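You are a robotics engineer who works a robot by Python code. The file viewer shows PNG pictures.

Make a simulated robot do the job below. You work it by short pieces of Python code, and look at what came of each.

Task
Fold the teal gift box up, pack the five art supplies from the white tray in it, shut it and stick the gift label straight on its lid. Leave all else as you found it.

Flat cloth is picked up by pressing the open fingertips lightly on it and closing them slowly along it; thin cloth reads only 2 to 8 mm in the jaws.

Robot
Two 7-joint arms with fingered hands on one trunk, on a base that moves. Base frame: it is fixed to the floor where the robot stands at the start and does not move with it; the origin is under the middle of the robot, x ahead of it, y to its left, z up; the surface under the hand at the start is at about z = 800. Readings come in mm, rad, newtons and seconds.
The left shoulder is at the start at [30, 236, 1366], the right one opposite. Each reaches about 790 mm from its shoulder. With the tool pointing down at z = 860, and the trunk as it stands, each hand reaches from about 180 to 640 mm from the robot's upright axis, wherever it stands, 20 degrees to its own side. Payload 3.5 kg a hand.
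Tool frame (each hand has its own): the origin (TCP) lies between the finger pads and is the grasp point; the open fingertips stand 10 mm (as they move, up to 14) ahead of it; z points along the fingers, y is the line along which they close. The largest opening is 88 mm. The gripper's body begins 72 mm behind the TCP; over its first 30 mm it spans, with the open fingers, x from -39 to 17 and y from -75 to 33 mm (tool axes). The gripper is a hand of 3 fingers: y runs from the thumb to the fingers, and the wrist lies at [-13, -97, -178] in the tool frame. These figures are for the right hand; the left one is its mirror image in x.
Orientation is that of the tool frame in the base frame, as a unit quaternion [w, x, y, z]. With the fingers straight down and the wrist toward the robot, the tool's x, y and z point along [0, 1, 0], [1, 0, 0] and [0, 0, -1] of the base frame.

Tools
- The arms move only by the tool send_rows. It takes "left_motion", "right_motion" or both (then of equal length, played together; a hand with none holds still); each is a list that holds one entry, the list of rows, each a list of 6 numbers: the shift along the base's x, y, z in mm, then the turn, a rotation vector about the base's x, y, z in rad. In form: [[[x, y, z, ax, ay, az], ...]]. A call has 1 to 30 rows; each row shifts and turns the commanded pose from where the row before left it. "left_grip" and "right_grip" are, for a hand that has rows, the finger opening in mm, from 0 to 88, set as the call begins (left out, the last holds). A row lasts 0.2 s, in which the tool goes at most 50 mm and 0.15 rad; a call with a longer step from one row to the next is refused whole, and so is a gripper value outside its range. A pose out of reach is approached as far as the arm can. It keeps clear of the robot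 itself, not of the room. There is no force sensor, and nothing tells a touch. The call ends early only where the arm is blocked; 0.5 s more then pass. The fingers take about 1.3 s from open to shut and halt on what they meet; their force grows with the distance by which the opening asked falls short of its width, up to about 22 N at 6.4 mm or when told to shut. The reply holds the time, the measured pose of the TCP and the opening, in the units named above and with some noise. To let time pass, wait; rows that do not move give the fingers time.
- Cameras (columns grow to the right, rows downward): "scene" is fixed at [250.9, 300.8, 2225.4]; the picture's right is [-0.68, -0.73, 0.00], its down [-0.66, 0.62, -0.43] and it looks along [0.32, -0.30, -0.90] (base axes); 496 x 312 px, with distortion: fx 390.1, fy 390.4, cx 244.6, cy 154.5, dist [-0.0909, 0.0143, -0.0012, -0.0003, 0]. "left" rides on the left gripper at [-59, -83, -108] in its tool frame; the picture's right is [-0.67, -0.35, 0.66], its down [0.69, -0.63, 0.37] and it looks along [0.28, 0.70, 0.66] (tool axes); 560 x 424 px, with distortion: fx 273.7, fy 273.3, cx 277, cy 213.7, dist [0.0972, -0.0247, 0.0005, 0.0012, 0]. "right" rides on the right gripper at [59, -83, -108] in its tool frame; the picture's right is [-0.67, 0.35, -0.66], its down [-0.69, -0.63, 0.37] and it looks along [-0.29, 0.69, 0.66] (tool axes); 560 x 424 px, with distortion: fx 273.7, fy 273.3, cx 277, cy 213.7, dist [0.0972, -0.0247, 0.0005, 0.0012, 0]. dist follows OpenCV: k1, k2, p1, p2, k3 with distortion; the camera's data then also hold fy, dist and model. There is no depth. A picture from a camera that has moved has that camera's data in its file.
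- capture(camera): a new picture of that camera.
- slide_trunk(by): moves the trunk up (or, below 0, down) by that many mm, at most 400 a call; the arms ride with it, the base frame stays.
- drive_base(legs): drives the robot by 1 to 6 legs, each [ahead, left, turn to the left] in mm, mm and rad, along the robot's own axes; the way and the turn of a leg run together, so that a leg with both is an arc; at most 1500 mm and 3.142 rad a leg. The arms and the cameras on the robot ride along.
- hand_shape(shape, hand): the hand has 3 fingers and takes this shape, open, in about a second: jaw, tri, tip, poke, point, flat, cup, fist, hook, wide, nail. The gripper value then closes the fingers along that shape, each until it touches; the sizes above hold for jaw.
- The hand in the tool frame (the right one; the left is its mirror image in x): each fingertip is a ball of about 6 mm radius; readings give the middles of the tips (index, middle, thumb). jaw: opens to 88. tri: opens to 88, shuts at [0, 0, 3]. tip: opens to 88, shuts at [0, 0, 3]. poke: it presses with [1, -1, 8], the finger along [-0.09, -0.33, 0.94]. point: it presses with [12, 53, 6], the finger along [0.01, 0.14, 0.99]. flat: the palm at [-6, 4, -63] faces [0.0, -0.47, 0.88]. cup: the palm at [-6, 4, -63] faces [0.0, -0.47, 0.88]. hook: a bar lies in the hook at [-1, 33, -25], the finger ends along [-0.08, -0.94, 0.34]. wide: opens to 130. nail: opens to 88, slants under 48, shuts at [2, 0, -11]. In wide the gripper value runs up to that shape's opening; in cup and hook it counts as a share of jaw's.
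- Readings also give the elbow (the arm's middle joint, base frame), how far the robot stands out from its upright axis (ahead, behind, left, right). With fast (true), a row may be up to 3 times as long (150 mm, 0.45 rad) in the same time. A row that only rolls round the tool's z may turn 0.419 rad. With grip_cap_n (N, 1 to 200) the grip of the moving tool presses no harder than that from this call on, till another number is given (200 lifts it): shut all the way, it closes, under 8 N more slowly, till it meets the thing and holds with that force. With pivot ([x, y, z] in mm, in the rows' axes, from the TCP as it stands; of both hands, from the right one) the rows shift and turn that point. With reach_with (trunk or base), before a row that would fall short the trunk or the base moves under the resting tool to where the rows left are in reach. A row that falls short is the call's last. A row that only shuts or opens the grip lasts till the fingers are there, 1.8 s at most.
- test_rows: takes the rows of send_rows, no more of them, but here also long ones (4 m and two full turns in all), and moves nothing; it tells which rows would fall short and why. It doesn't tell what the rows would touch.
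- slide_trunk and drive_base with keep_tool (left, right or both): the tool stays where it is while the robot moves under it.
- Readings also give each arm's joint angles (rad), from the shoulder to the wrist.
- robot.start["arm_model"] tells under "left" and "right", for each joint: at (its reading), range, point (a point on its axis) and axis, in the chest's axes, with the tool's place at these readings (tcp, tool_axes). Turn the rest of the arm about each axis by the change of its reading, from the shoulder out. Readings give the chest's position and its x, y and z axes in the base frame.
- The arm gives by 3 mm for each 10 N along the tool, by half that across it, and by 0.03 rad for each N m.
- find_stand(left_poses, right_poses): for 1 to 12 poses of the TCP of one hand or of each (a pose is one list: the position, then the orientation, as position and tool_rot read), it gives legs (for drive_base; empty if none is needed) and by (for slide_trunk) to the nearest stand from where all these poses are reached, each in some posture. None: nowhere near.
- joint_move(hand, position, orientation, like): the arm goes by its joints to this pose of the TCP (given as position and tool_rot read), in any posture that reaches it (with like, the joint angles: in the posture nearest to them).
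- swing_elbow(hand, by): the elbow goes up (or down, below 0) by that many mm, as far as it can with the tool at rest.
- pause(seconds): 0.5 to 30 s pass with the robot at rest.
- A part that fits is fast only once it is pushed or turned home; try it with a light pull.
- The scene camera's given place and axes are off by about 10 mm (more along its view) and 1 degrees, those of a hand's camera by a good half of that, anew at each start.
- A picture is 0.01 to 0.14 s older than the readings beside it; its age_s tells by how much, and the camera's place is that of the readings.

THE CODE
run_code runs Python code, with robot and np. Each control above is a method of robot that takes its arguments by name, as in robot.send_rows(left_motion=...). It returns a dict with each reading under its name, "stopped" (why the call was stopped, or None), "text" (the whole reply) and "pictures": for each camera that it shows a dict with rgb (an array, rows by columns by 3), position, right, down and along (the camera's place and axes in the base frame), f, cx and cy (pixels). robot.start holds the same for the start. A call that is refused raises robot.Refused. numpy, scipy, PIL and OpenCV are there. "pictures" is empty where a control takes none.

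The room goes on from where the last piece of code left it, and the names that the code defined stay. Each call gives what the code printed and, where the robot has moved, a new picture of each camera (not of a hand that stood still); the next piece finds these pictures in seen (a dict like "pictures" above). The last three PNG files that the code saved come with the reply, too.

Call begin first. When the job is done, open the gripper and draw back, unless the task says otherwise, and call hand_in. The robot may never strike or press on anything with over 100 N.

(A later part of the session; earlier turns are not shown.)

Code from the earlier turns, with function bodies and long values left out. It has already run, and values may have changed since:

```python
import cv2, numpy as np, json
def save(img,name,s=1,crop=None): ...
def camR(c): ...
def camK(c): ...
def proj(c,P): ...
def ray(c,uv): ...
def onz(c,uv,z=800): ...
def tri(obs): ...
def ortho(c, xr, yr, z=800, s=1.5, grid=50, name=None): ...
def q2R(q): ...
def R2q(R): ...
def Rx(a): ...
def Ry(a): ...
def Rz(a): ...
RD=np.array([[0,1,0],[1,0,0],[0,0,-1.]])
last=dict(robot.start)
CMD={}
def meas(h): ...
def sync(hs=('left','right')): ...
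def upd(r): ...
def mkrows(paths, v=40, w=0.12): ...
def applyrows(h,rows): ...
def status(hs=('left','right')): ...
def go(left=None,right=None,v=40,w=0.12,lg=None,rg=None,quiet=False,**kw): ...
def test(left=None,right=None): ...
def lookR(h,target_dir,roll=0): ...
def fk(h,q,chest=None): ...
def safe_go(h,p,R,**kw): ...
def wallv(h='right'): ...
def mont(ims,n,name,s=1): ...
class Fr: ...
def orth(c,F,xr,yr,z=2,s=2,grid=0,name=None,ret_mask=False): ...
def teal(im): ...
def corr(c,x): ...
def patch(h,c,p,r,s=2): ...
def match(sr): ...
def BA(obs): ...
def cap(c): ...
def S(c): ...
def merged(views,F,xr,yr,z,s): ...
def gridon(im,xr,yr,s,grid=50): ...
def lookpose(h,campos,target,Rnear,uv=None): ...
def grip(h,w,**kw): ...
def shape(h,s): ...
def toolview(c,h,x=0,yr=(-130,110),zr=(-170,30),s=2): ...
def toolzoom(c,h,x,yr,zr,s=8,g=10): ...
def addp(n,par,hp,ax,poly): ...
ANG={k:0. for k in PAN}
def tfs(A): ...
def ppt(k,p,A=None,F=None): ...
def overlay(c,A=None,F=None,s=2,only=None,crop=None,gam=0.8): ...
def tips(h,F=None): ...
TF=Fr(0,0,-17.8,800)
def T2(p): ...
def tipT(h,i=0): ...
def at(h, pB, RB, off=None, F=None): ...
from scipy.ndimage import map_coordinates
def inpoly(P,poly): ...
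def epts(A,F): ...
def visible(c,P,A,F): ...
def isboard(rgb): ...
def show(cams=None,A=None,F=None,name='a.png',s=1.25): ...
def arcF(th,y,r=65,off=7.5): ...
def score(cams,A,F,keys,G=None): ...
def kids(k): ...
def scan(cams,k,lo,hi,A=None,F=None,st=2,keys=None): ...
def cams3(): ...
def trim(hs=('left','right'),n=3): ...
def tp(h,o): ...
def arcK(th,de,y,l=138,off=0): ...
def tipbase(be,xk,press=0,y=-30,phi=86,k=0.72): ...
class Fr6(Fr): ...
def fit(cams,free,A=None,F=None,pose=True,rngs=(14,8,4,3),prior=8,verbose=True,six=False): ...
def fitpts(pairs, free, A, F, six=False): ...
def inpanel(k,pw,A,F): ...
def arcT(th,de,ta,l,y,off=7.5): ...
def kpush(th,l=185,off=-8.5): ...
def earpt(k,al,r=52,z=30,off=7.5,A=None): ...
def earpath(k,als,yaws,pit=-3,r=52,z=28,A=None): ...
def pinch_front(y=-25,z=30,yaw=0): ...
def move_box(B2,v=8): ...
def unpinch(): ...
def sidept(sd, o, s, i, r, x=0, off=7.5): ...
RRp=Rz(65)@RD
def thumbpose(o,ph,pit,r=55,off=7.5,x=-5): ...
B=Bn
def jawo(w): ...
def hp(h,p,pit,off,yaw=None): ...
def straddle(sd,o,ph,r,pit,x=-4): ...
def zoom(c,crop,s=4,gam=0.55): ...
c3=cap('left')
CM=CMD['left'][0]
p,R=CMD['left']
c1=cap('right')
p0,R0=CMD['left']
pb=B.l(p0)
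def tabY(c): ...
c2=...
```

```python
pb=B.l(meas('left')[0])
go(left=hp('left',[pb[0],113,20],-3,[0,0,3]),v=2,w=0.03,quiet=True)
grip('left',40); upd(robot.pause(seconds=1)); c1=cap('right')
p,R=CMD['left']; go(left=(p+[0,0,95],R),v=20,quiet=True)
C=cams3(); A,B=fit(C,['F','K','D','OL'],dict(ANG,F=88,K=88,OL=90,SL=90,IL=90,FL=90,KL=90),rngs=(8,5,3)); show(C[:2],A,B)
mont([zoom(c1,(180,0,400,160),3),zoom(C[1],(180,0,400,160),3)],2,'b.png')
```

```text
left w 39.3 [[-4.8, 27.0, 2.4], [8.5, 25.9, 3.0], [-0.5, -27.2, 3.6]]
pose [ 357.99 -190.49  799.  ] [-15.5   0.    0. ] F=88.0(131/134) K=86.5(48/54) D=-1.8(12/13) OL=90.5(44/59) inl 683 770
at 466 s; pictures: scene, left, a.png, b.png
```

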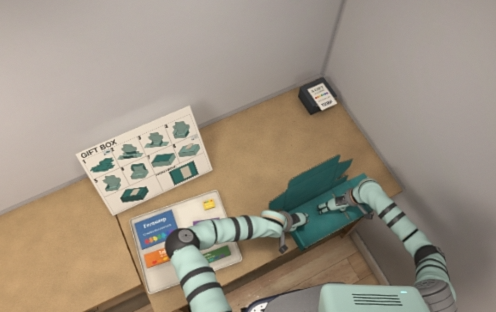

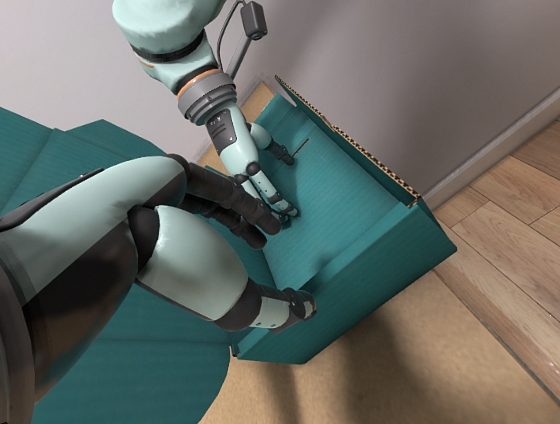

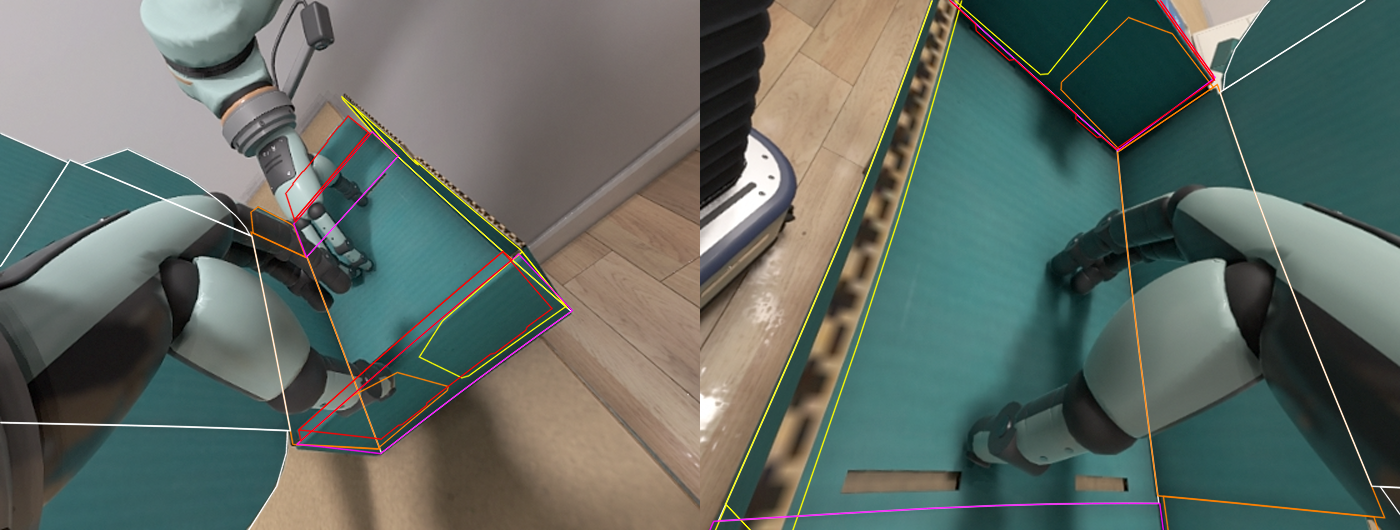

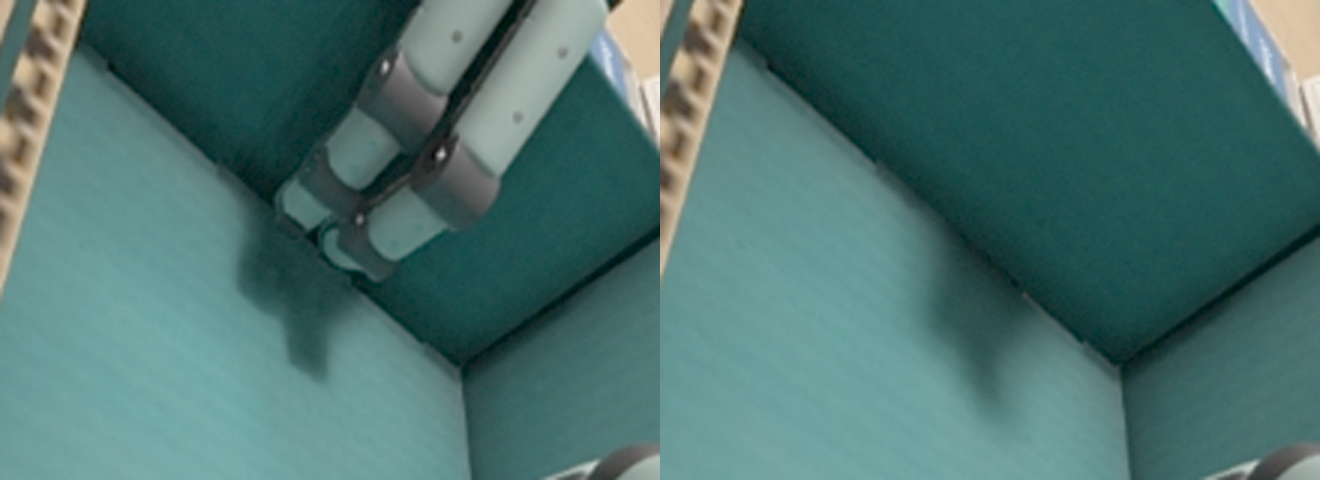

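```python
ANG.update(F=88,K=86.5,D=-2,OL=90,SL=90,IL=90,FL=90,KL=90)
go(right=(B.w([0,-60,60]),B.R@RRp),v=15,quiet=True); go(right=(B.w([-10,-110,140]),B.R@Rz(55)@RD),v=25,quiet=True); trim()
go(left=hp('left',[0,113,45],0,[0,0,3]),v=20,quiet=True); grip('left',0,grip_cap_n=8)
B2=Fr(*TF.w([399,80,0])[:2],-21,799)
p,R=CMD['left']; tgtL=(B2.w(B.l(p)),B2.R@B.R.T@R); print(test(left=tgtL)['text'][:100])
go(left=tgtL,v=9,w=0.03)
grip('left',40,grip_cap_n=200); p,R=CMD['left']; go(left=(p+[0,0,80],R),v=20,quiet=True); B=B2
grip('left',70); grip('right',88); shape('right','point')
go(left=(B.w([-5,55,125]),B.R@Rz(-55)@RD),right=(B.w([-40,-230,150]),B.R@Rz(50)@RD),quiet=True)
C=cams3(); A,B=fit(C,['F','K','D'],ANG,rngs=(20,14,8,5,3)); show(C[:2],A,B); print(TF.l(B.o),TF.l(B.w([-71,-272,0])))
```

```text
left w 6.9 [[-5.6, 7.6, 3.5], [9.0, 8.9, 3.3], [0.5, -9.0, 2.3]]
every row is in reach
left fingertips at the last pose, as now bent (base frame): [[438.0, 56.0, 846
left pos [445.7  60.8 848. ] err [0.85 1.11 1.  ] rerr(deg) [ 0.02  0.11 -0.32] w 6.2 q [ 1.4   0.85 -2.1   1.84  1.19 -0.1   0.09]
left w 38.5 [[-5.1, 26.4, 4.4], [9.7, 26.5, 4.2], [0.4, -26.5, 2.2]]
left w 70.3 [[-4.6, 39.6, 4.5], [9.9, 40.6, 3.4], [0.6, -42.0, 1.3]]
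right w 87.2 [[5.0, 47.9, 2.3], [-7.9, 50.1, 2.9], [-0.1, -49.1, 0.6]]
right point None 0.2 [[12.7, 52.7, -0.7], [-7.4, -6.7, -43.1], [16.4, 29.6, -23.3]]
pose [401.98 -41.82 799.  ] [-22.5   0.    0. ] F=88.0(141/143) K=86.8(73/80) D=-1.8(44/44) inl 978 1158
[395.52  83.07  -1.  ] [ 302.52 -182.22   -1.  ]
at 485 s; pictures: scene, right, left, a.png
```

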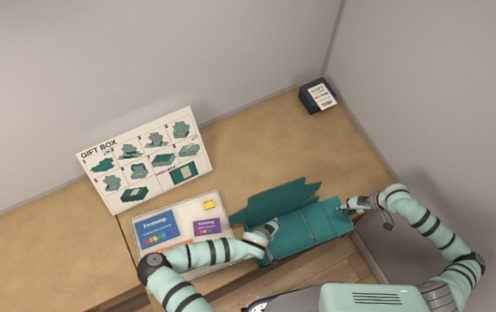

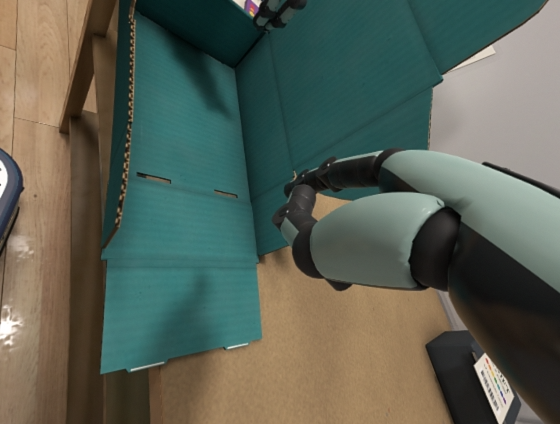

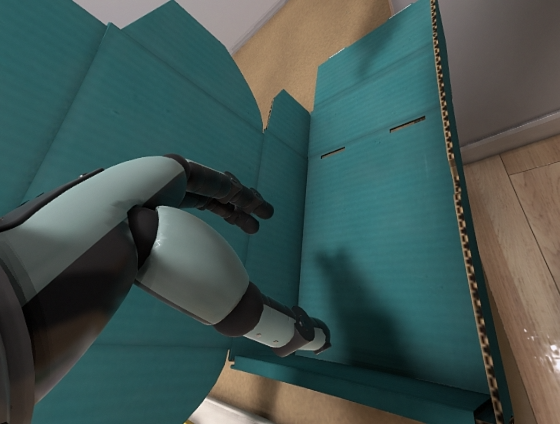

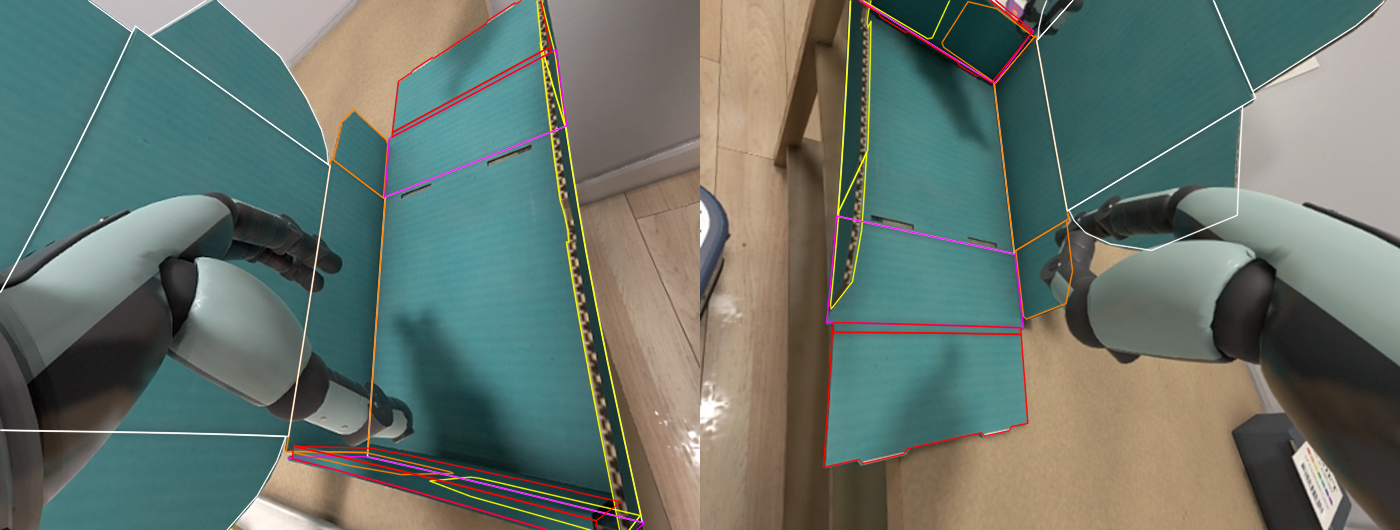

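```python
ANG.update(A); RLp=Rz(-55)@RD
als=[-12,0,15,30,45,60,75,90,105,118,130,115,95,75,60]
fp=earpath('FR',als,[52,52,55,59,64,69,74,80,87,93,97,90,84,76,72])
print(test(right=[(fp[0][0]+[0,0,80],fp[0][1])]+fp)['text'][:200])
go(left=(B.w([0,38,25]),B.R@RLp),right=(fp[0][0]+[0,0,80],fp[0][1]),v=25,quiet=True); trim()
go(left=(B.w([0,38,7]),B.R@RLp),v=6)
go(right=fp[0],v=20,quiet=True)
go(right=fp[1:],v=8,w=0.06); print(wallv())
p,R=CMD['right']; go(right=(p+B.R@np.array([20,-70,30]),R),v=25,quiet=True)
C=cams3(); A=scan(C,'FR',50,110,keys=['FR']); A,B=fit(C,['F','FR','K'],A,rngs=(8,5,3)); show(C[:2],A,B)
```

```text
every row is in reach
right fingertips at the last pose, as now bent (base frame): [[313.0, -161.0, 831.0], [288.0, -221.0, 876.0], [292.0, -180.0, 853.0]]
left pos [416.6  -7.8 811.9] err [ 0.09 -1.09  5.9 ] rerr(deg) [-0.53 -0.4   0.01] w 69.4 q [ 0.92  0.67 -1.57  1.81  0.55 -0.84  1.22]
right pos [ 285.9 -209.3  827.4] err [-1.44  0.11 -0.28] rerr(deg) [ 0.17 -0.67  0.24] w 80.5 q [ 0.15  0.73 -0.42  1.76  1.68 -1.32 -0.68]
[-274, -267, -213, -181]
scan FR [(88.0, np.float64(3.2)), (90.0, np.float64(3.2)), (86.0, np.float64(3.2)), (84.0, np.float64(2.6))]
pose [402.35 -42.6  799.  ] [-22.4   0.    0. ] F=88.3(110/110) FR=86.9(61/69) K=87.2(66/69) inl 786 895
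at 501 s; pictures: scene, right, left, a.png
```

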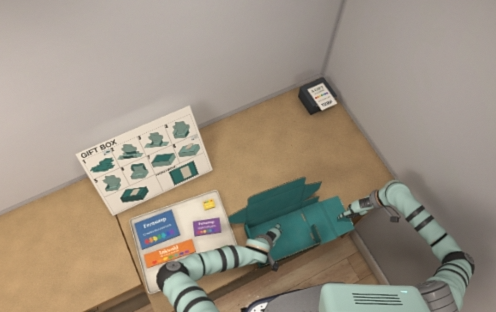

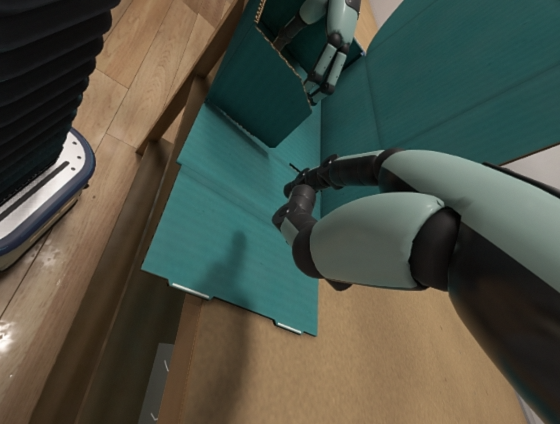

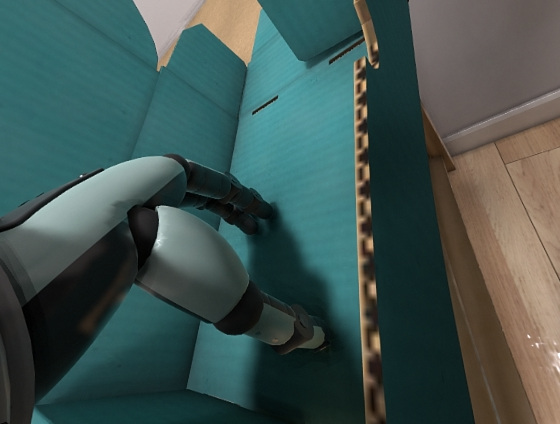

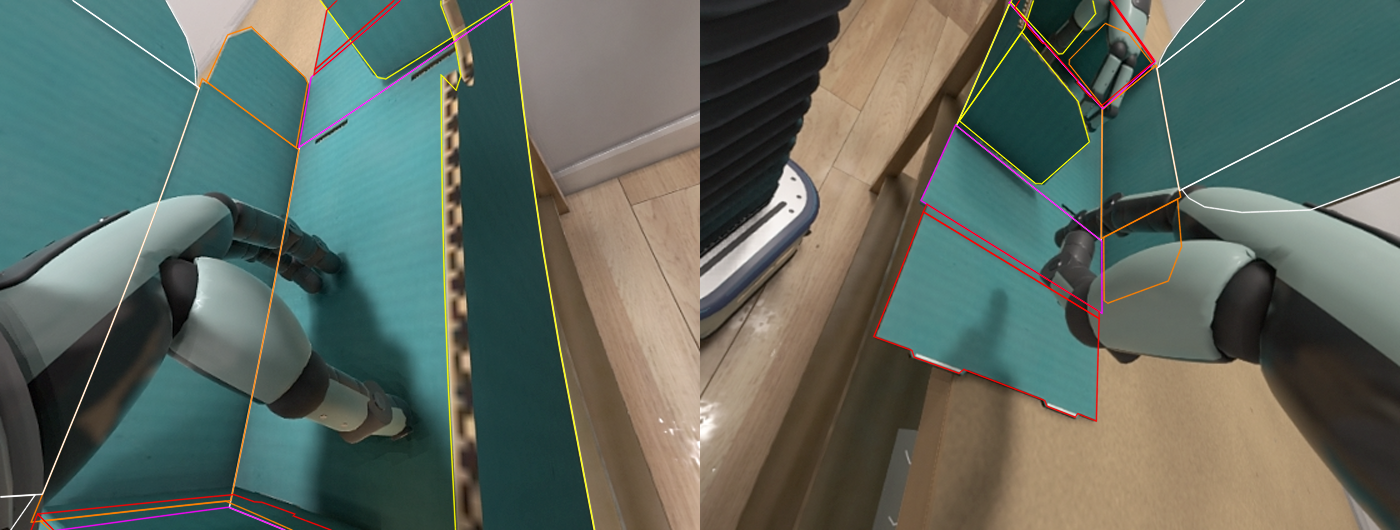

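```python
ANG.update(F=88,FR=87,K=87)
als=[-18,0,15,30,45,60,75,90,102,113,123,131,115,95,75,62]
kp=earpath('KR',als,[100,100,99,96,90,84,78,74,74,74,74,74,75,77,80,82],pit=-8)
pre=[(kp[0][0]+B.R@np.array(d),kp[0][1]) for d in ([-40,-55,10],[0,-50,5])]
t=test(right=pre+kp)['text']; print(t[:200])
if 'every row' in t:
    go(right=pre+kp[:1],v=20,quiet=True); trim(('right',)); print(wallv())
    go(right=kp[1:],v=8,w=0.06)
    p,R=CMD['right']; go(right=(p+B.R@np.array([-25,-50,75]),R),v=25,quiet=True)
    C=cams3(); A=scan(C,'KR',50,110,keys=['KR']); A,B=fit(C,['F','FR','K','KR'],A,rngs=(8,5,3)); show(C[:2],A,B)
```

```text
right hand would fall short: row 2, 3 (row 2: the arm is stretched; short by 30.0 mm and 0.0 rad; another posture of the arm reaches the last pose; with reach_with the robot looks for a place from whi
at 501 s; pictures: scene
```

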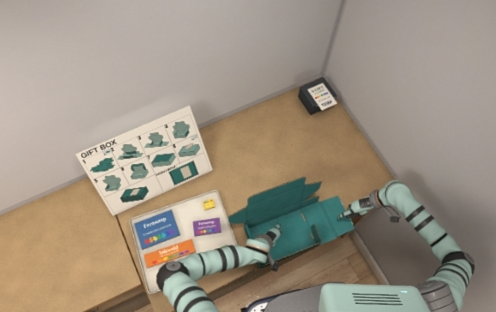

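```python
go(left=(B.w([0,38,25]),B.R@RLp),v=10,quiet=True)
r=upd(robot.slide_trunk(by=-90,keep_tool='both')); print(r['stopped'],r['chest position']); trim()
go(left=(B.w([0,38,7]),B.R@RLp),v=6)
t=test(right=pre+kp)['text']; print(t[:200])
if 'every row' in t:
    go(right=pre+kp[:1],v=20,quiet=True); trim(('right',)); print(wallv())
    go(right=kp[1:],v=8,w=0.06)
    p,R=CMD['right']; go(right=(p+B.R@np.array([-25,-50,75]),R),v=25,quiet=True)
    C=cams3(); A=scan(C,'KR',50,110,keys=['KR']); A,B=fit(C,['F','FR','K','KR'],A,rngs=(8,5,3)); show(C[:2],A,B)
```

```text
None [85.8, 142.6, 1170.4]
left pos [415.8  -8.  811.5] err [-1.05 -0.52  5.5 ] rerr(deg) [-0.52 -0.52 -0.16] w 71.4 q [ 1.11  0.81 -1.51  2.14  0.74 -1.1   1.34]
every row is in reach
right fingertips at the last pose, as now bent (base frame): [[379.0, -189.0, 830.0], [364.0, -254.0, 870.0], [362.0, -212.0, 849.0]]
[-248, -264, -251, -212]
right pos [ 363.1 -239.3  822.1] err [-0.99  0.61 -1.84] rerr(deg) [ 0.07  0.39 -0.23] w 80.6 q [ 0.51  0.82 -0.44  1.66  2.04 -1.52 -0.67]
scan KR [(84.0, np.float64(3.6)), (86.0, np.float64(3.5)), (82.0, np.float64(3.5)), (80.0, np.float64(3.3))]
pose [401.65 -43.54 799.  ] [-22.4   0.    0. ] F=88.4(106/113) FR=86.4(50/70) K=87.1(54/59) KR=83.2(65/80) inl 844 1004
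at 518 s; pictures: scene, right, left, a.png
```

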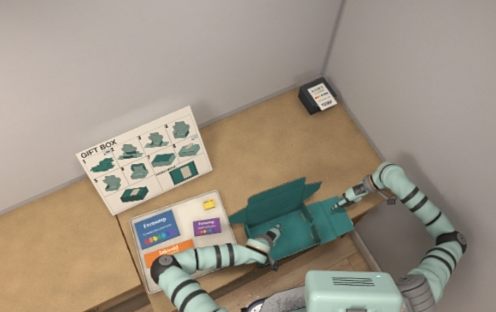

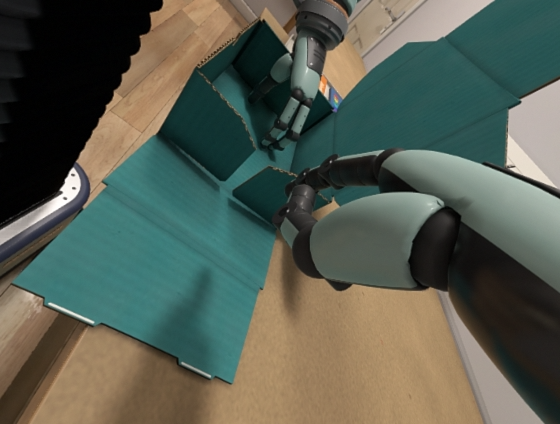

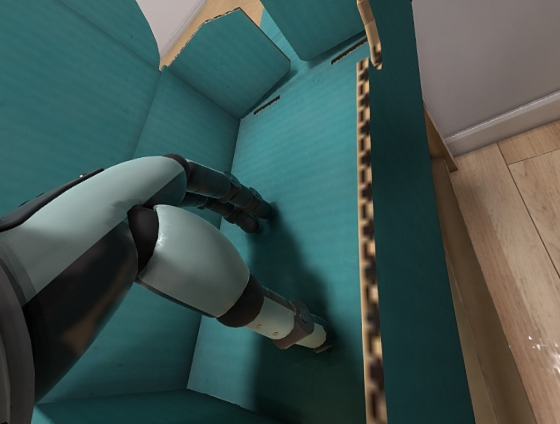

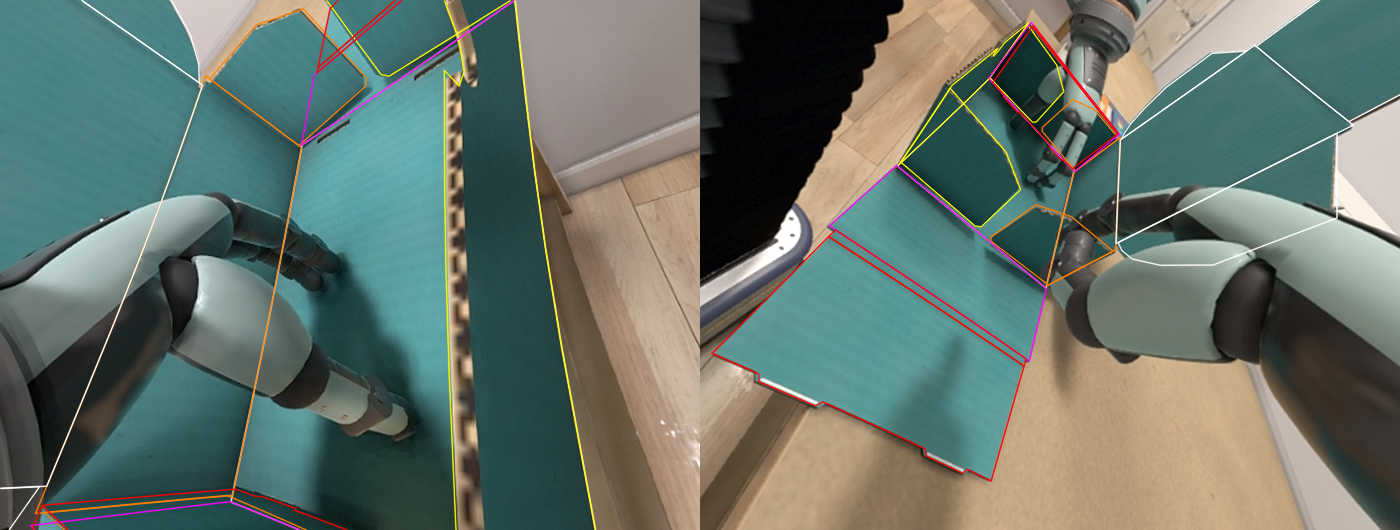

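```python
ANG.update(FR=86,KR=83)
go(left=(B.w([0,38,25]),B.R@RLp),v=10,quiet=True)
shape('right','nail'); grip('right',88); grip('right',44)
oTr=np.array([0,-29,-11.3]); RRs=Rz(90)@Ry(-25)@RD
pre=[at('right',p,RRs,oTr) for p in ([-61,-290,70],[-61,-288,-9],[-61,-261,-9],[-61,-261,12])]
arc=[at('right',sidept('R',o,s,s,62,x),RRs,oTr) for o,s,x in ((8,3,-45),(12,4,-20),(19,5,-12),(27,6,-12),(35,6,-12),(43,6,-12),(51,6,-12),(59,6,-12),(67,6,-12),(75,6,-12),(82,6,-12),(87,6,-12))]
t=test(right=pre+arc)['text']; print(t[:200], [TF.l(p+R@np.array([-13,-97,-178]))[1].round() for p,R in pre])
if 'every row' in t:
    go(left=(B.w([0,8,25]),B.R@RLp),right=pre[0],v=25,quiet=True); trim(); print(wallv())
    go(left=(B.w([0,8,7]),B.R@RLp),v=6)
    go(right=pre[1],v=15); go(right=pre[2:],v=5,quiet=True); go(right=arc,v=8)
    C=cams3(); A,B=fit(C,['F','FR','K','KR','OR','IR'],dict(ANG,OR=86,SR=7,IR=7,FR=89,KR=89)); show(C[:2],A,B)
```

```text
right nail None 82.4 [[0.7, 49.8, 2.1], [-7.4, -4.2, -39.6], [1.1, -45.1, 4.0]]
right w 88.0 [[-0.9, 48.6, 1.4], [-7.8, -5.2, -40.2], [0.1, -51.3, 0.6]]
right w 43.3 [[0.3, 28.6, -10.1], [-7.7, -2.6, -39.9], [0.0, -27.6, -11.2]]
every row is in reach
right fingertips at the last pose, as now bent (base frame): [[365.0, -101.0, 968.0], [357.0, -142.0, 982.0], [345.0, -148.0, 945.0]] [np.float64(-336.0), np.float64(-334.0), np.float64(-307.0), np.float64(-307.0)]
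[-337, -354, -336, -288]
left pos [403.9 -37.1 811.5] err [-0.8  -0.96  5.5 ] rerr(deg) [-0.22 -0.14 -0.06] w 70.8 q [ 1.14  0.71 -1.49  2.08  0.79 -1.15  1.36]
right pos [ 247.5 -256.3  794.3] err [0.25 1.48 2.29] rerr(deg) [-0.15  0.02  0.09] w 43.2 q [ 0.17  0.88 -0.23  1.59  2.49 -1.73 -1.11]
right pos [ 358.7 -117.9  950. ] err [1.07 0.85 2.69] rerr(deg) [-0.26  0.04  0.09] w 44.1 q [ 0.56  0.82 -0.41  2.02  2.22 -1.42 -0.48]
pose [403.06 -42.43 799.  ] [-22.2   0.    0. ] F=87.0(102/110) FR=94.4(40/45) K=87.3(40/42) KR=90.1(50/56) OR=89.1(24/29) IR=-4.6(42/44) inl 581 665
at 537 s; pictures: scene, right, left, a.png
```

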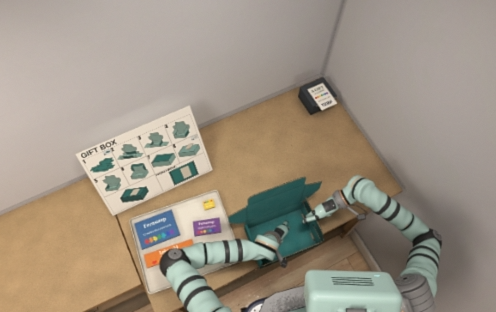

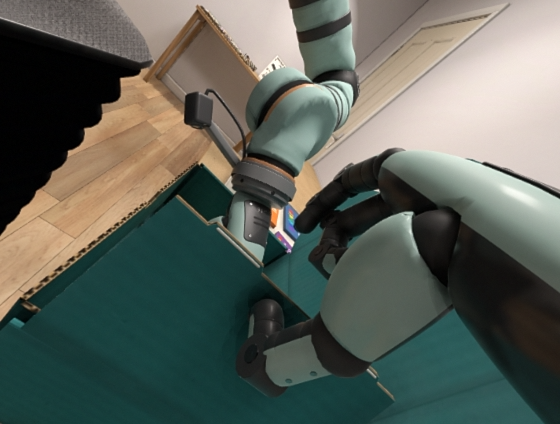

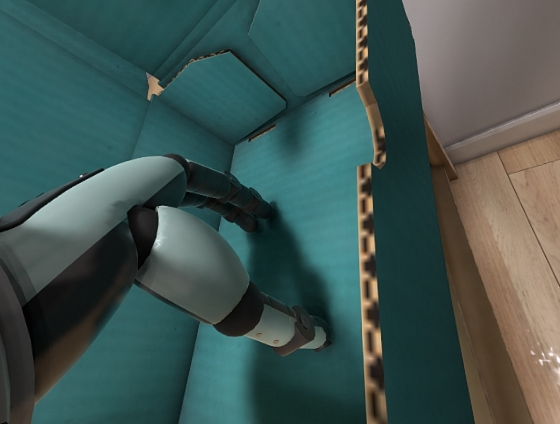

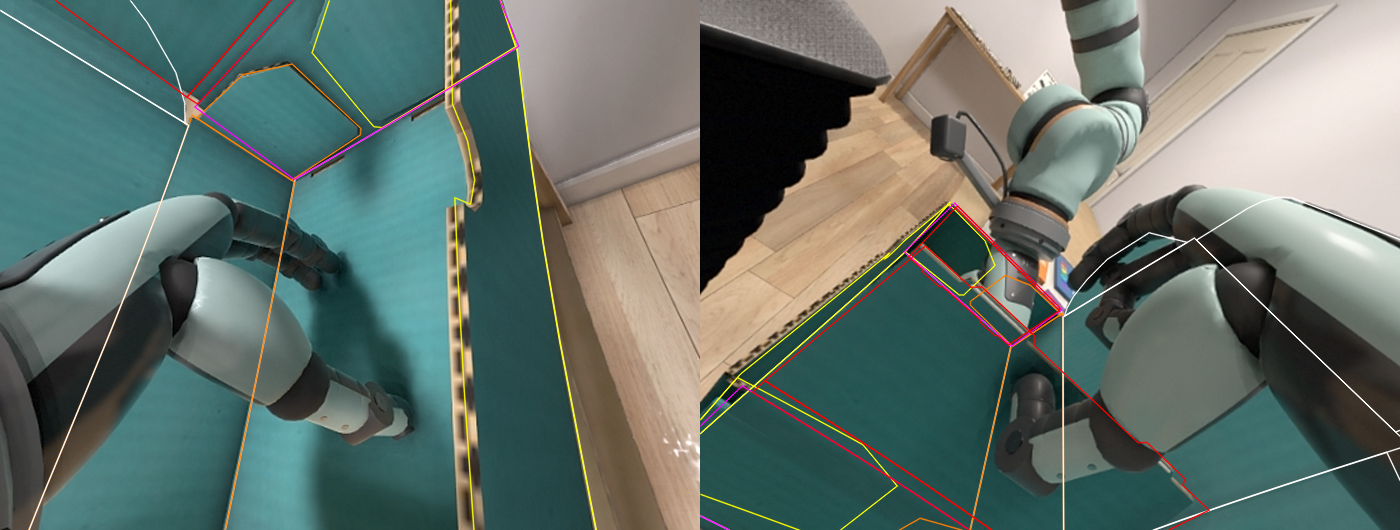

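```python
arc=[at('right',sidept('R',o,4,3,62,-12),RRs,oTr) for o in (80,70,60,50,42,34)]
go(right=arc,v=14,quiet=True)
p,R=CMD['right']; go(right=[(p+B.R@np.array([0,-30,5]),R),(p+B.R@np.array([0,-40,70]),R)],v=20,quiet=True)
RLp=Rz(-62)@RD
go(left=(B.w([0,8,25]),B.R@Rz(-55)@RD),v=10,quiet=True); go(left=(B.w([0,50,25]),B.R@RLp),v=15,quiet=True); trim()
go(left=(B.w([0,50,7]),B.R@RLp),v=6)
grip('right',88); shape('right','jaw'); grip('right',88)
C=cams3(); A=scan(C,'OR',25,70,dict(ANG,SR=3,IR=3)); A,B=fit(C,['F','FR','K','KR','OR','IR'],A); show(C[:2],A,B); print(wallv())
```

```text
left pos [421.7   3.7 812.5] err [-0.21 -0.18  6.5 ] rerr(deg) [-0.34 -0.13 -0.46] w 67.3 q [ 1.14  0.87 -1.53  2.14  0.78 -0.95  1.15]
right w 84.4 [[-0.2, 47.2, 1.8], [-7.7, -2.6, -39.9], [-0.1, -50.0, 1.0]]
right jaw None 86.8 [[5.5, 48.8, 2.0], [-9.1, 45.1, 3.4], [-0.1, -50.0, 1.0]]
right w 87.8 [[5.5, 48.8, 2.0], [-9.0, 50.0, 3.6], [-0.1, -50.0, 1.0]]
scan OR [(39.0, np.float64(5.8)), (37.0, np.float64(5.5)), (41.0, np.float64(4.9)), (43.0, np.float64(4.3))]
pose [401.76 -44.14 799.  ] [-22.1   0.    0. ] F=88.7(96/124) FR=86.3(51/63) K=86.6(49/58) KR=82.7(63/81) OR=42.0(58/65) IR=-1.8(63/63) inl 766 925
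[-347, -355, -318, -270]
at 547 s; pictures: scene, right, left, a.png
```

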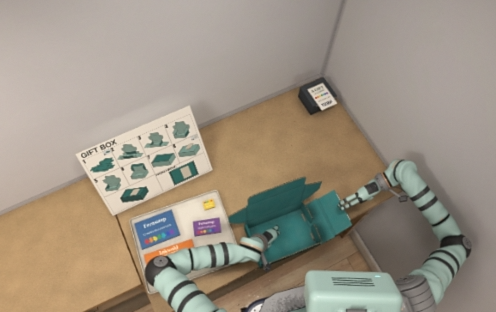

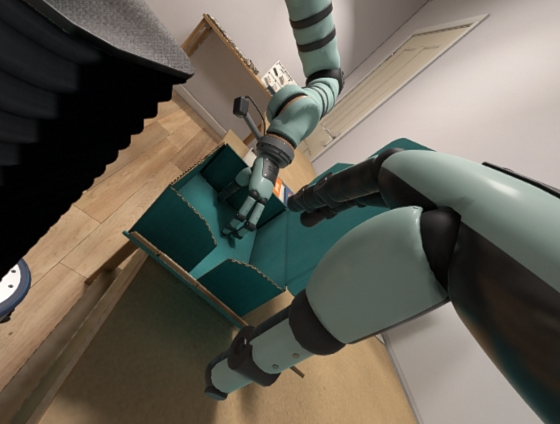

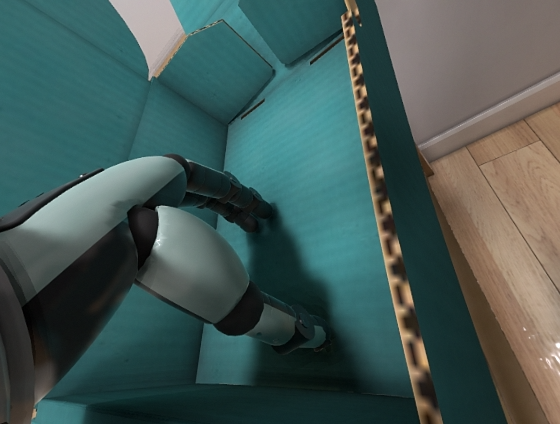

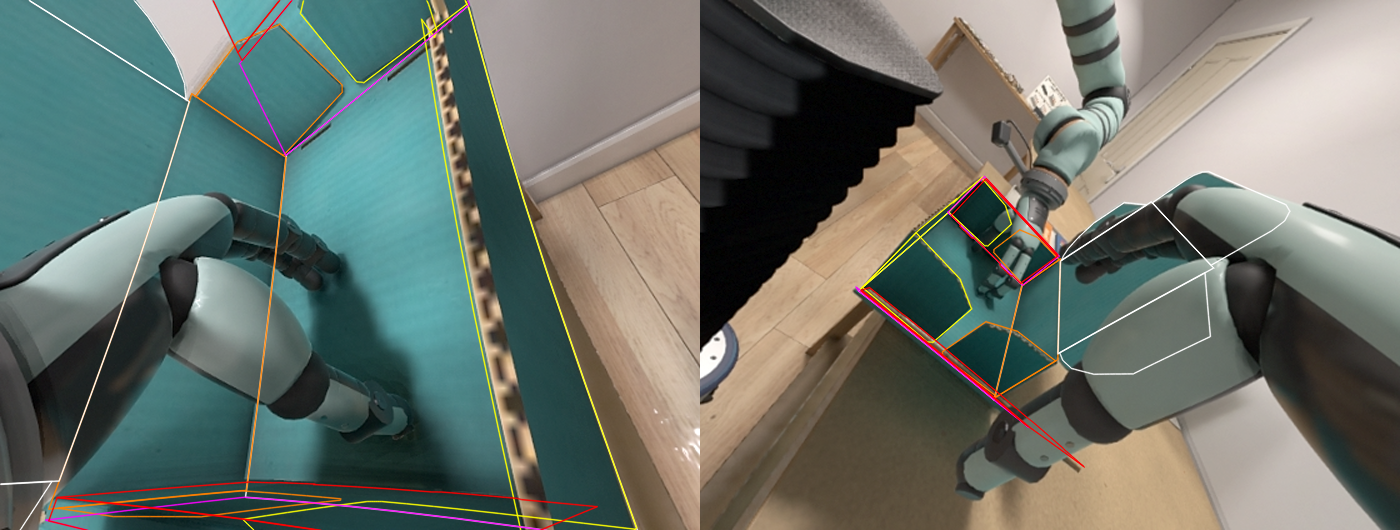

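```python
ANG.update(F=88,FR=86,K=87,KR=83,OR=42,SR=1,IR=1)
grip('right',32); oTh=jawo(32)[1]
def thumbposeR(o,ph,pit,r=48,off=7.5,x=-4):
    s=min(ph*0.85,87); return hp('right',sidept('R',o,s,ph-s,r,x,off),pit,oTh)
pre=[thumbposeR(42,1,-42,r=95,off=22),thumbposeR(42,1,-45,r=58,off=17)]
arc=[thumbposeR(o,ph,pit,r) for o,ph,pit,r in ((45,3,-45,55),(54,6,-43,54),(63,8,-41,52),(72,9,-39,50),(82,10,-37,48),(88,13,-35,47),(89,25,-33,46),(89,37,-30,46),(89,50,-27,46),(89,62,-24,46),(89,74,-18,46),(89,83,-12,46),(89,89,-6,46))]
t=test(right=pre+arc)['text']; print(t[:200],[TF.l(p+R@np.array([-13,-97,-178]))[1].round() for p,R in pre])
if 'every row' in t:
    go(right=pre,v=20,quiet=True); print(wallv()); go(right=arc,v=7); print(tips('right'))
    C=cams3(); A,Bn=fit(C,['F','FR','K','KR','OR','IR'],dict(ANG,OR=85,SR=78,IR=15,FR=89,KR=89)); show(C[:2],A,Bn)
    for t in tips('right'): print(inpanel('IR',B.w(t),A,Bn))
```

```text
right w 31.7 [[4.7, 20.5, 2.9], [-9.1, 22.6, 2.0], [-0.7, -22.7, 2.6]]
every row is in reach
right fingertips at the last pose, as now bent (base frame): [[385.0, -62.0, 892.0], [399.0, -66.0, 892.0], [374.0, -104.0, 888.0]] [np.float64(-357.0), np.float64(-330.0)]
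[-288, -315, -329, -275]
right pos [380.9 -83.4 893.6] err [-0.79 -0.5   0.92] rerr(deg) [-0.24 -0.41 -0.07] w 33.3 q [ 0.68  0.62 -0.58  2.    1.86 -1.64 -0.16]
[[-10.21 -21.72  93.78]
 [  4.58 -21.55  95.02]
 [ -4.84 -65.86  90.94]]
pose [402.28 -44.69 799.  ] [-22.3   0.    0. ] F=87.9(111/121) FR=91.9(19/21) K=87.4(39/46) KR=89.8(20/22) OR=85.3(22/27) IR=17.8(48/64) inl 537 658
[ -10.81 -293.07  -16.25]
[   3.98 -293.28  -17.5 ]
[  -5.27 -249.01  -12.58]
at 558 s; pictures: scene, right, a.png
```

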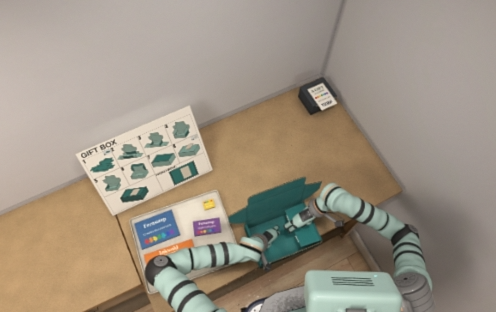

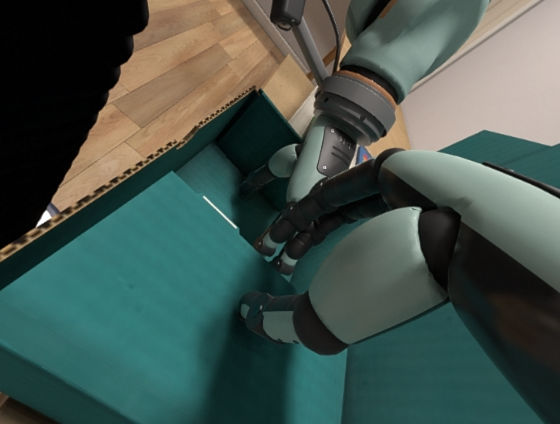

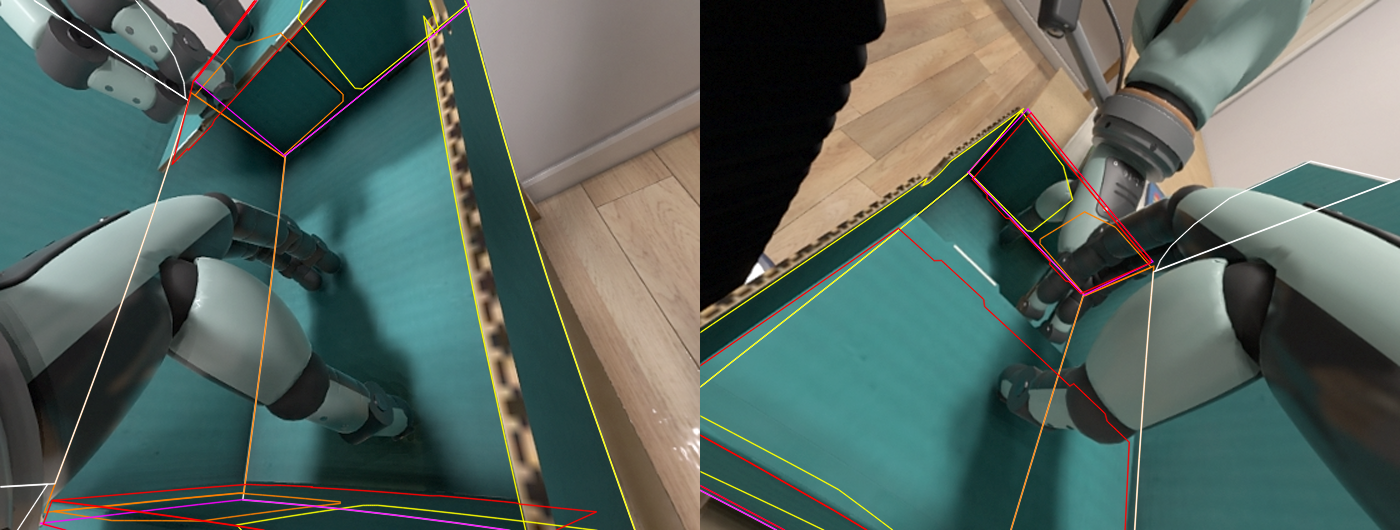

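```python
X0=-4; pt=np.array([X0,-66,89])
for w in (32,24,16,8,0):
    go(right=hp('right',pt,-6,jawo(w)[1]),rg=w,v=2,quiet=True)
print(tips('right'))
pf=np.array([X0,-55,87])
go(right=hp('right',pf,14,jawo(0)[0]),v=4,w=0.06,quiet=True); print(tips('right'))
pf=np.array([X0,-55.5,86])
for w in (8,18,28,40,52,64,76):
    go(right=hp('right',pf,14,jawo(w)[0]),rg=w,v=2.5,quiet=True); print(w,tips('right')[[0,2]].ravel())
C=cams3(); A,Bn=fit(C,['F','FR','K','KR','OR','IR'],dict(ANG,OR=86,SR=85,IR=7,FR=89,KR=89)); show(C[:2],A,Bn)
```

```text
[[-10.31 -56.49  90.55]
 [  4.38 -58.23  92.01]
 [ -4.13 -59.1   92.44]]
[[ -9.09 -56.02  88.66]
 [  3.89 -58.48  90.13]
 [ -2.81 -57.59  91.13]]
8 [ -9.35 -56.34  87.15  -4.49 -75.48  93.08]
18 [ -9.44 -52.04  85.13  -4.86 -85.72  95.2 ]
28 [ -8.83 -52.88  87.17  -3.81 -93.15  98.46]
40 [  -9.9   -51.46   86.12   -4.51 -104.64  100.63]
52 [  -8.74  -51.56   87.24   -4.56 -117.45  103.67]
64 [  -8.66  -53.67   85.59   -3.7  -128.56  105.61]
76 [  -7.71  -53.57   86.05   -3.62 -139.06  108.21]
pose [401.43 -44.71 799.  ] [-22.2   0.    0. ] F=87.8(119/128) FR=93.6(20/22) K=87.6(40/47) KR=91.2(18/20) OR=88.3(40/57) IR=8.8(54/75) inl 626 736
at 573 s; pictures: scene, right, a.png
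```

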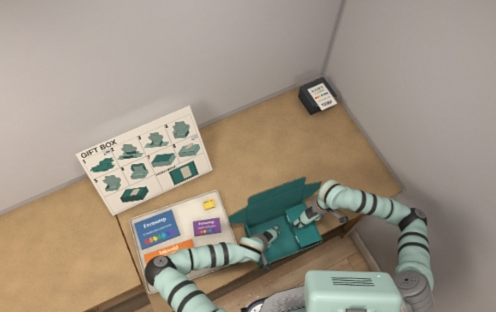

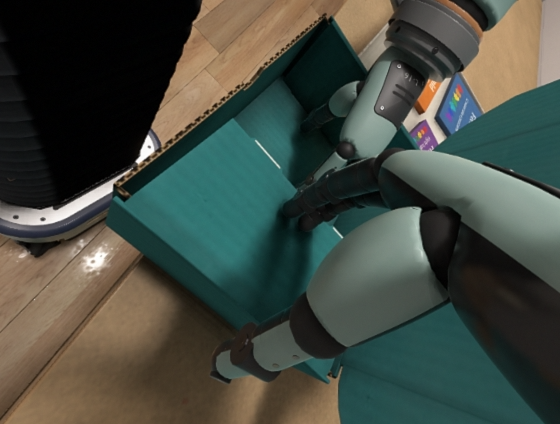

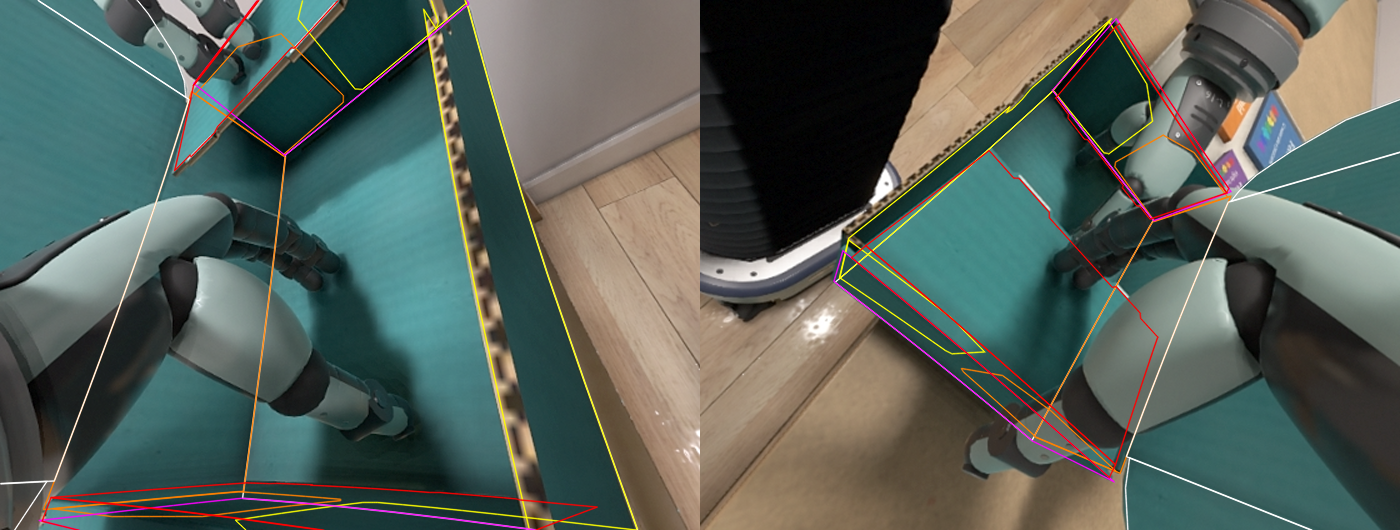

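```python
go(right=hp('right',[X0,-54,83],-11,jawo(76)[0]),v=5,w=0.06,quiet=True); print(tips('right')[[0,2]].ravel())
for s in [(86,99,58,-11),(87,109,57,-9),(88,120,56,-6),(88,130,56,-4),(88,140,56,-2),(89,150,56,0),(89,160,56,0),(89,166,56,0)]:
    P_,w,pf=straddle('R',*s); go(right=P_,rg=w,v=2.5,w=0.03,quiet=True); print(s,round(w,1),pf,tips('right')[[0,2]].ravel(),last['right_gripper_width'])
C=cams3(); A,Bn=fit(C,['F','K','OR','IR'],dict(ANG,OR=89,SR=88,IR=77,FR=90,KR=90)); show(C[:2],A,Bn)
```

```text
[  -8.09  -53.4    82.76   -3.83 -140.26   66.82]
(86, 99, 58, -11) 60.2 [ -4.   -56.72  80.68] [  -9.12  -56.15   80.69   -4.44 -128.59   68.66] 59.8
(87, 109, 57, -9) 57.9 [ -4.   -56.96  69.73] [  -7.11  -56.95   69.27   -3.13 -125.52   59.14] 57.4
(88, 120, 56, -6) 53.6 [ -4.   -59.51  58.52] [  -8.08  -57.82   57.06   -3.94 -124.65   51.91] 54.6
(88, 130, 56, -4) 49.0 [ -4.   -63.73  49.62] [  -6.66  -64.37   49.64   -2.09 -120.67   46.1 ] 44.8
(88, 140, 56, -2) 42.9 [ -4.   -69.43  41.59] [  -8.12  -69.     41.81   -2.34 -121.6    40.66] 39.5
(89, 150, 56, 0) 35.7 [ -4.   -75.87  33.97] [  -6.95  -77.04   34.71   -2.14 -118.76   34.56] 32.8
(89, 160, 56, 0) 27.4 [ -4.   -84.07  28.52] [  -8.43  -87.99   31.56   -3.48 -121.11   32.02] 25.2
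(89, 166, 56, 0) 22.0 [ -4.   -89.4   25.96] [  -8.37  -85.07   28.49   -3.83 -119.59   29.68] 25.2
pose [401.7  -44.42 799.  ] [-22.3   0.    0. ] F=88.1(100/123) K=87.1(40/51) OR=89.7(44/45) IR=68.9(66/75) inl 609 718
at 584 s; pictures: scene, right, left, a.png
```

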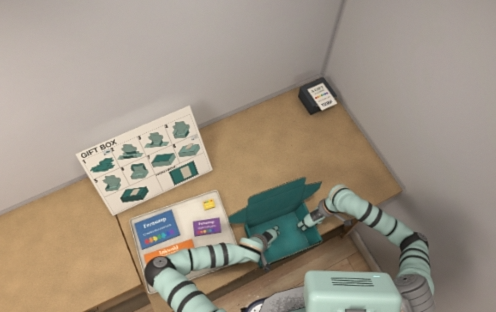

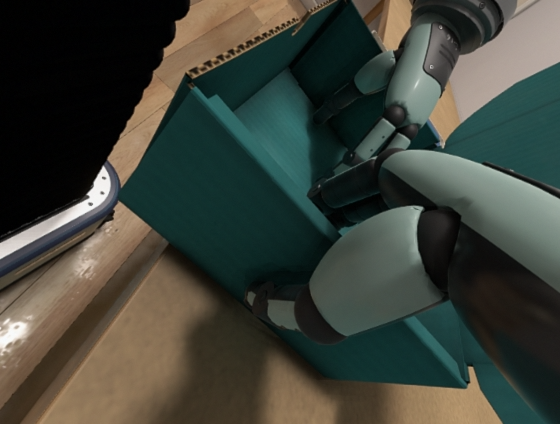

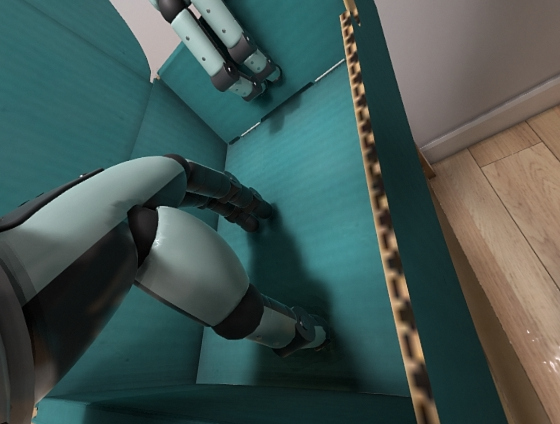

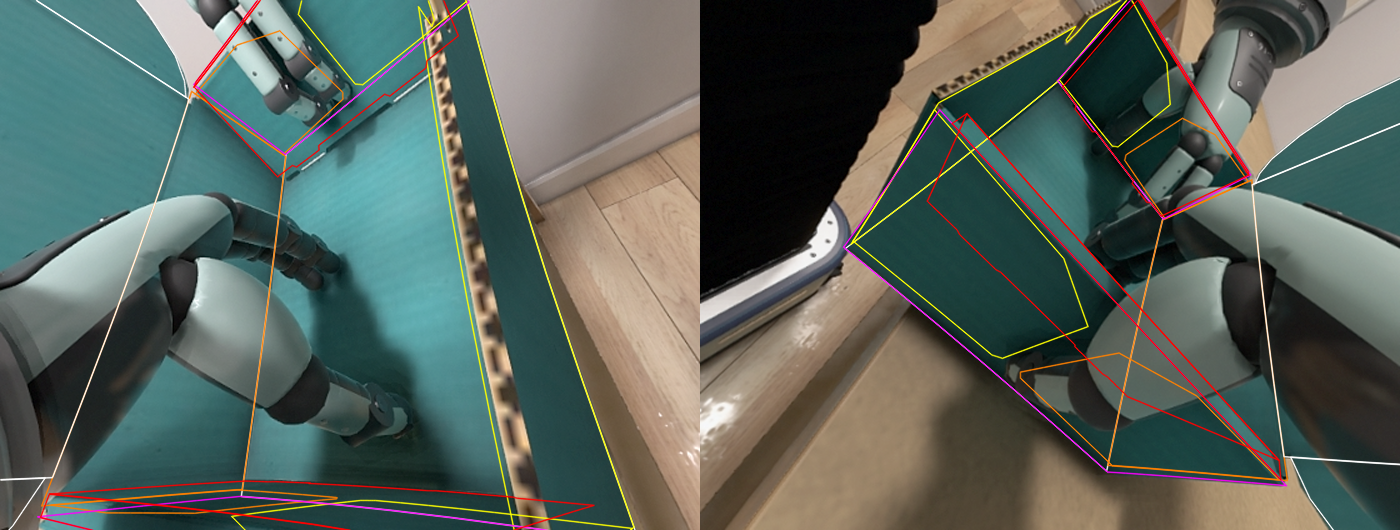

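```python
pb=B.l(meas('right')[0]); print(pb)
go(right=hp('right',[pb[0],pb[1]-2,pb[2]-3],0,[0,0,3]),rg=0,v=2,quiet=True); grip('right',0)
c1=cap('left')
for pit,dy,dz in ((-4,-4,0.5),(-8,-6,1),(-12,-8,1.5)):
    go(right=hp('right',pb+[0,dy,dz-3],pit,[0,0,3]),v=2,w=0.03,quiet=True); c2=cap('left')
    print(pit,B.R.T@(meas('right')[0]-CMD['right'][0]),tips('right')[[0,2]].ravel(),last['right_gripper_width'])
    if last['right_gripper_width']<13: break
mont([zoom(c1,(150,0,370,160),3),zoom(c2,(150,0,370,160),3)],2,'a.png')
```

```text
[  -3.57 -103.2    31.5 ]
right w 19.6 [[6.0, 16.1, 2.5], [-8.9, 15.9, 3.3], [0.2, -16.4, 1.8]]
-4 [0.02 0.44 0.21] [  -8.3   -92.36   29.74   -3.87 -119.33   29.78] 19.3
-8 [ 1.21  1.84 -0.17] [  -7.    -94.87   31.72   -2.58 -119.36   29.21] 17.5
-12 [ 1.01  1.37 -1.63] [  -8.54 -102.65   31.22   -2.87 -117.58   28.75] 11.4
at 590 s; pictures: scene, right, left, a.png
```

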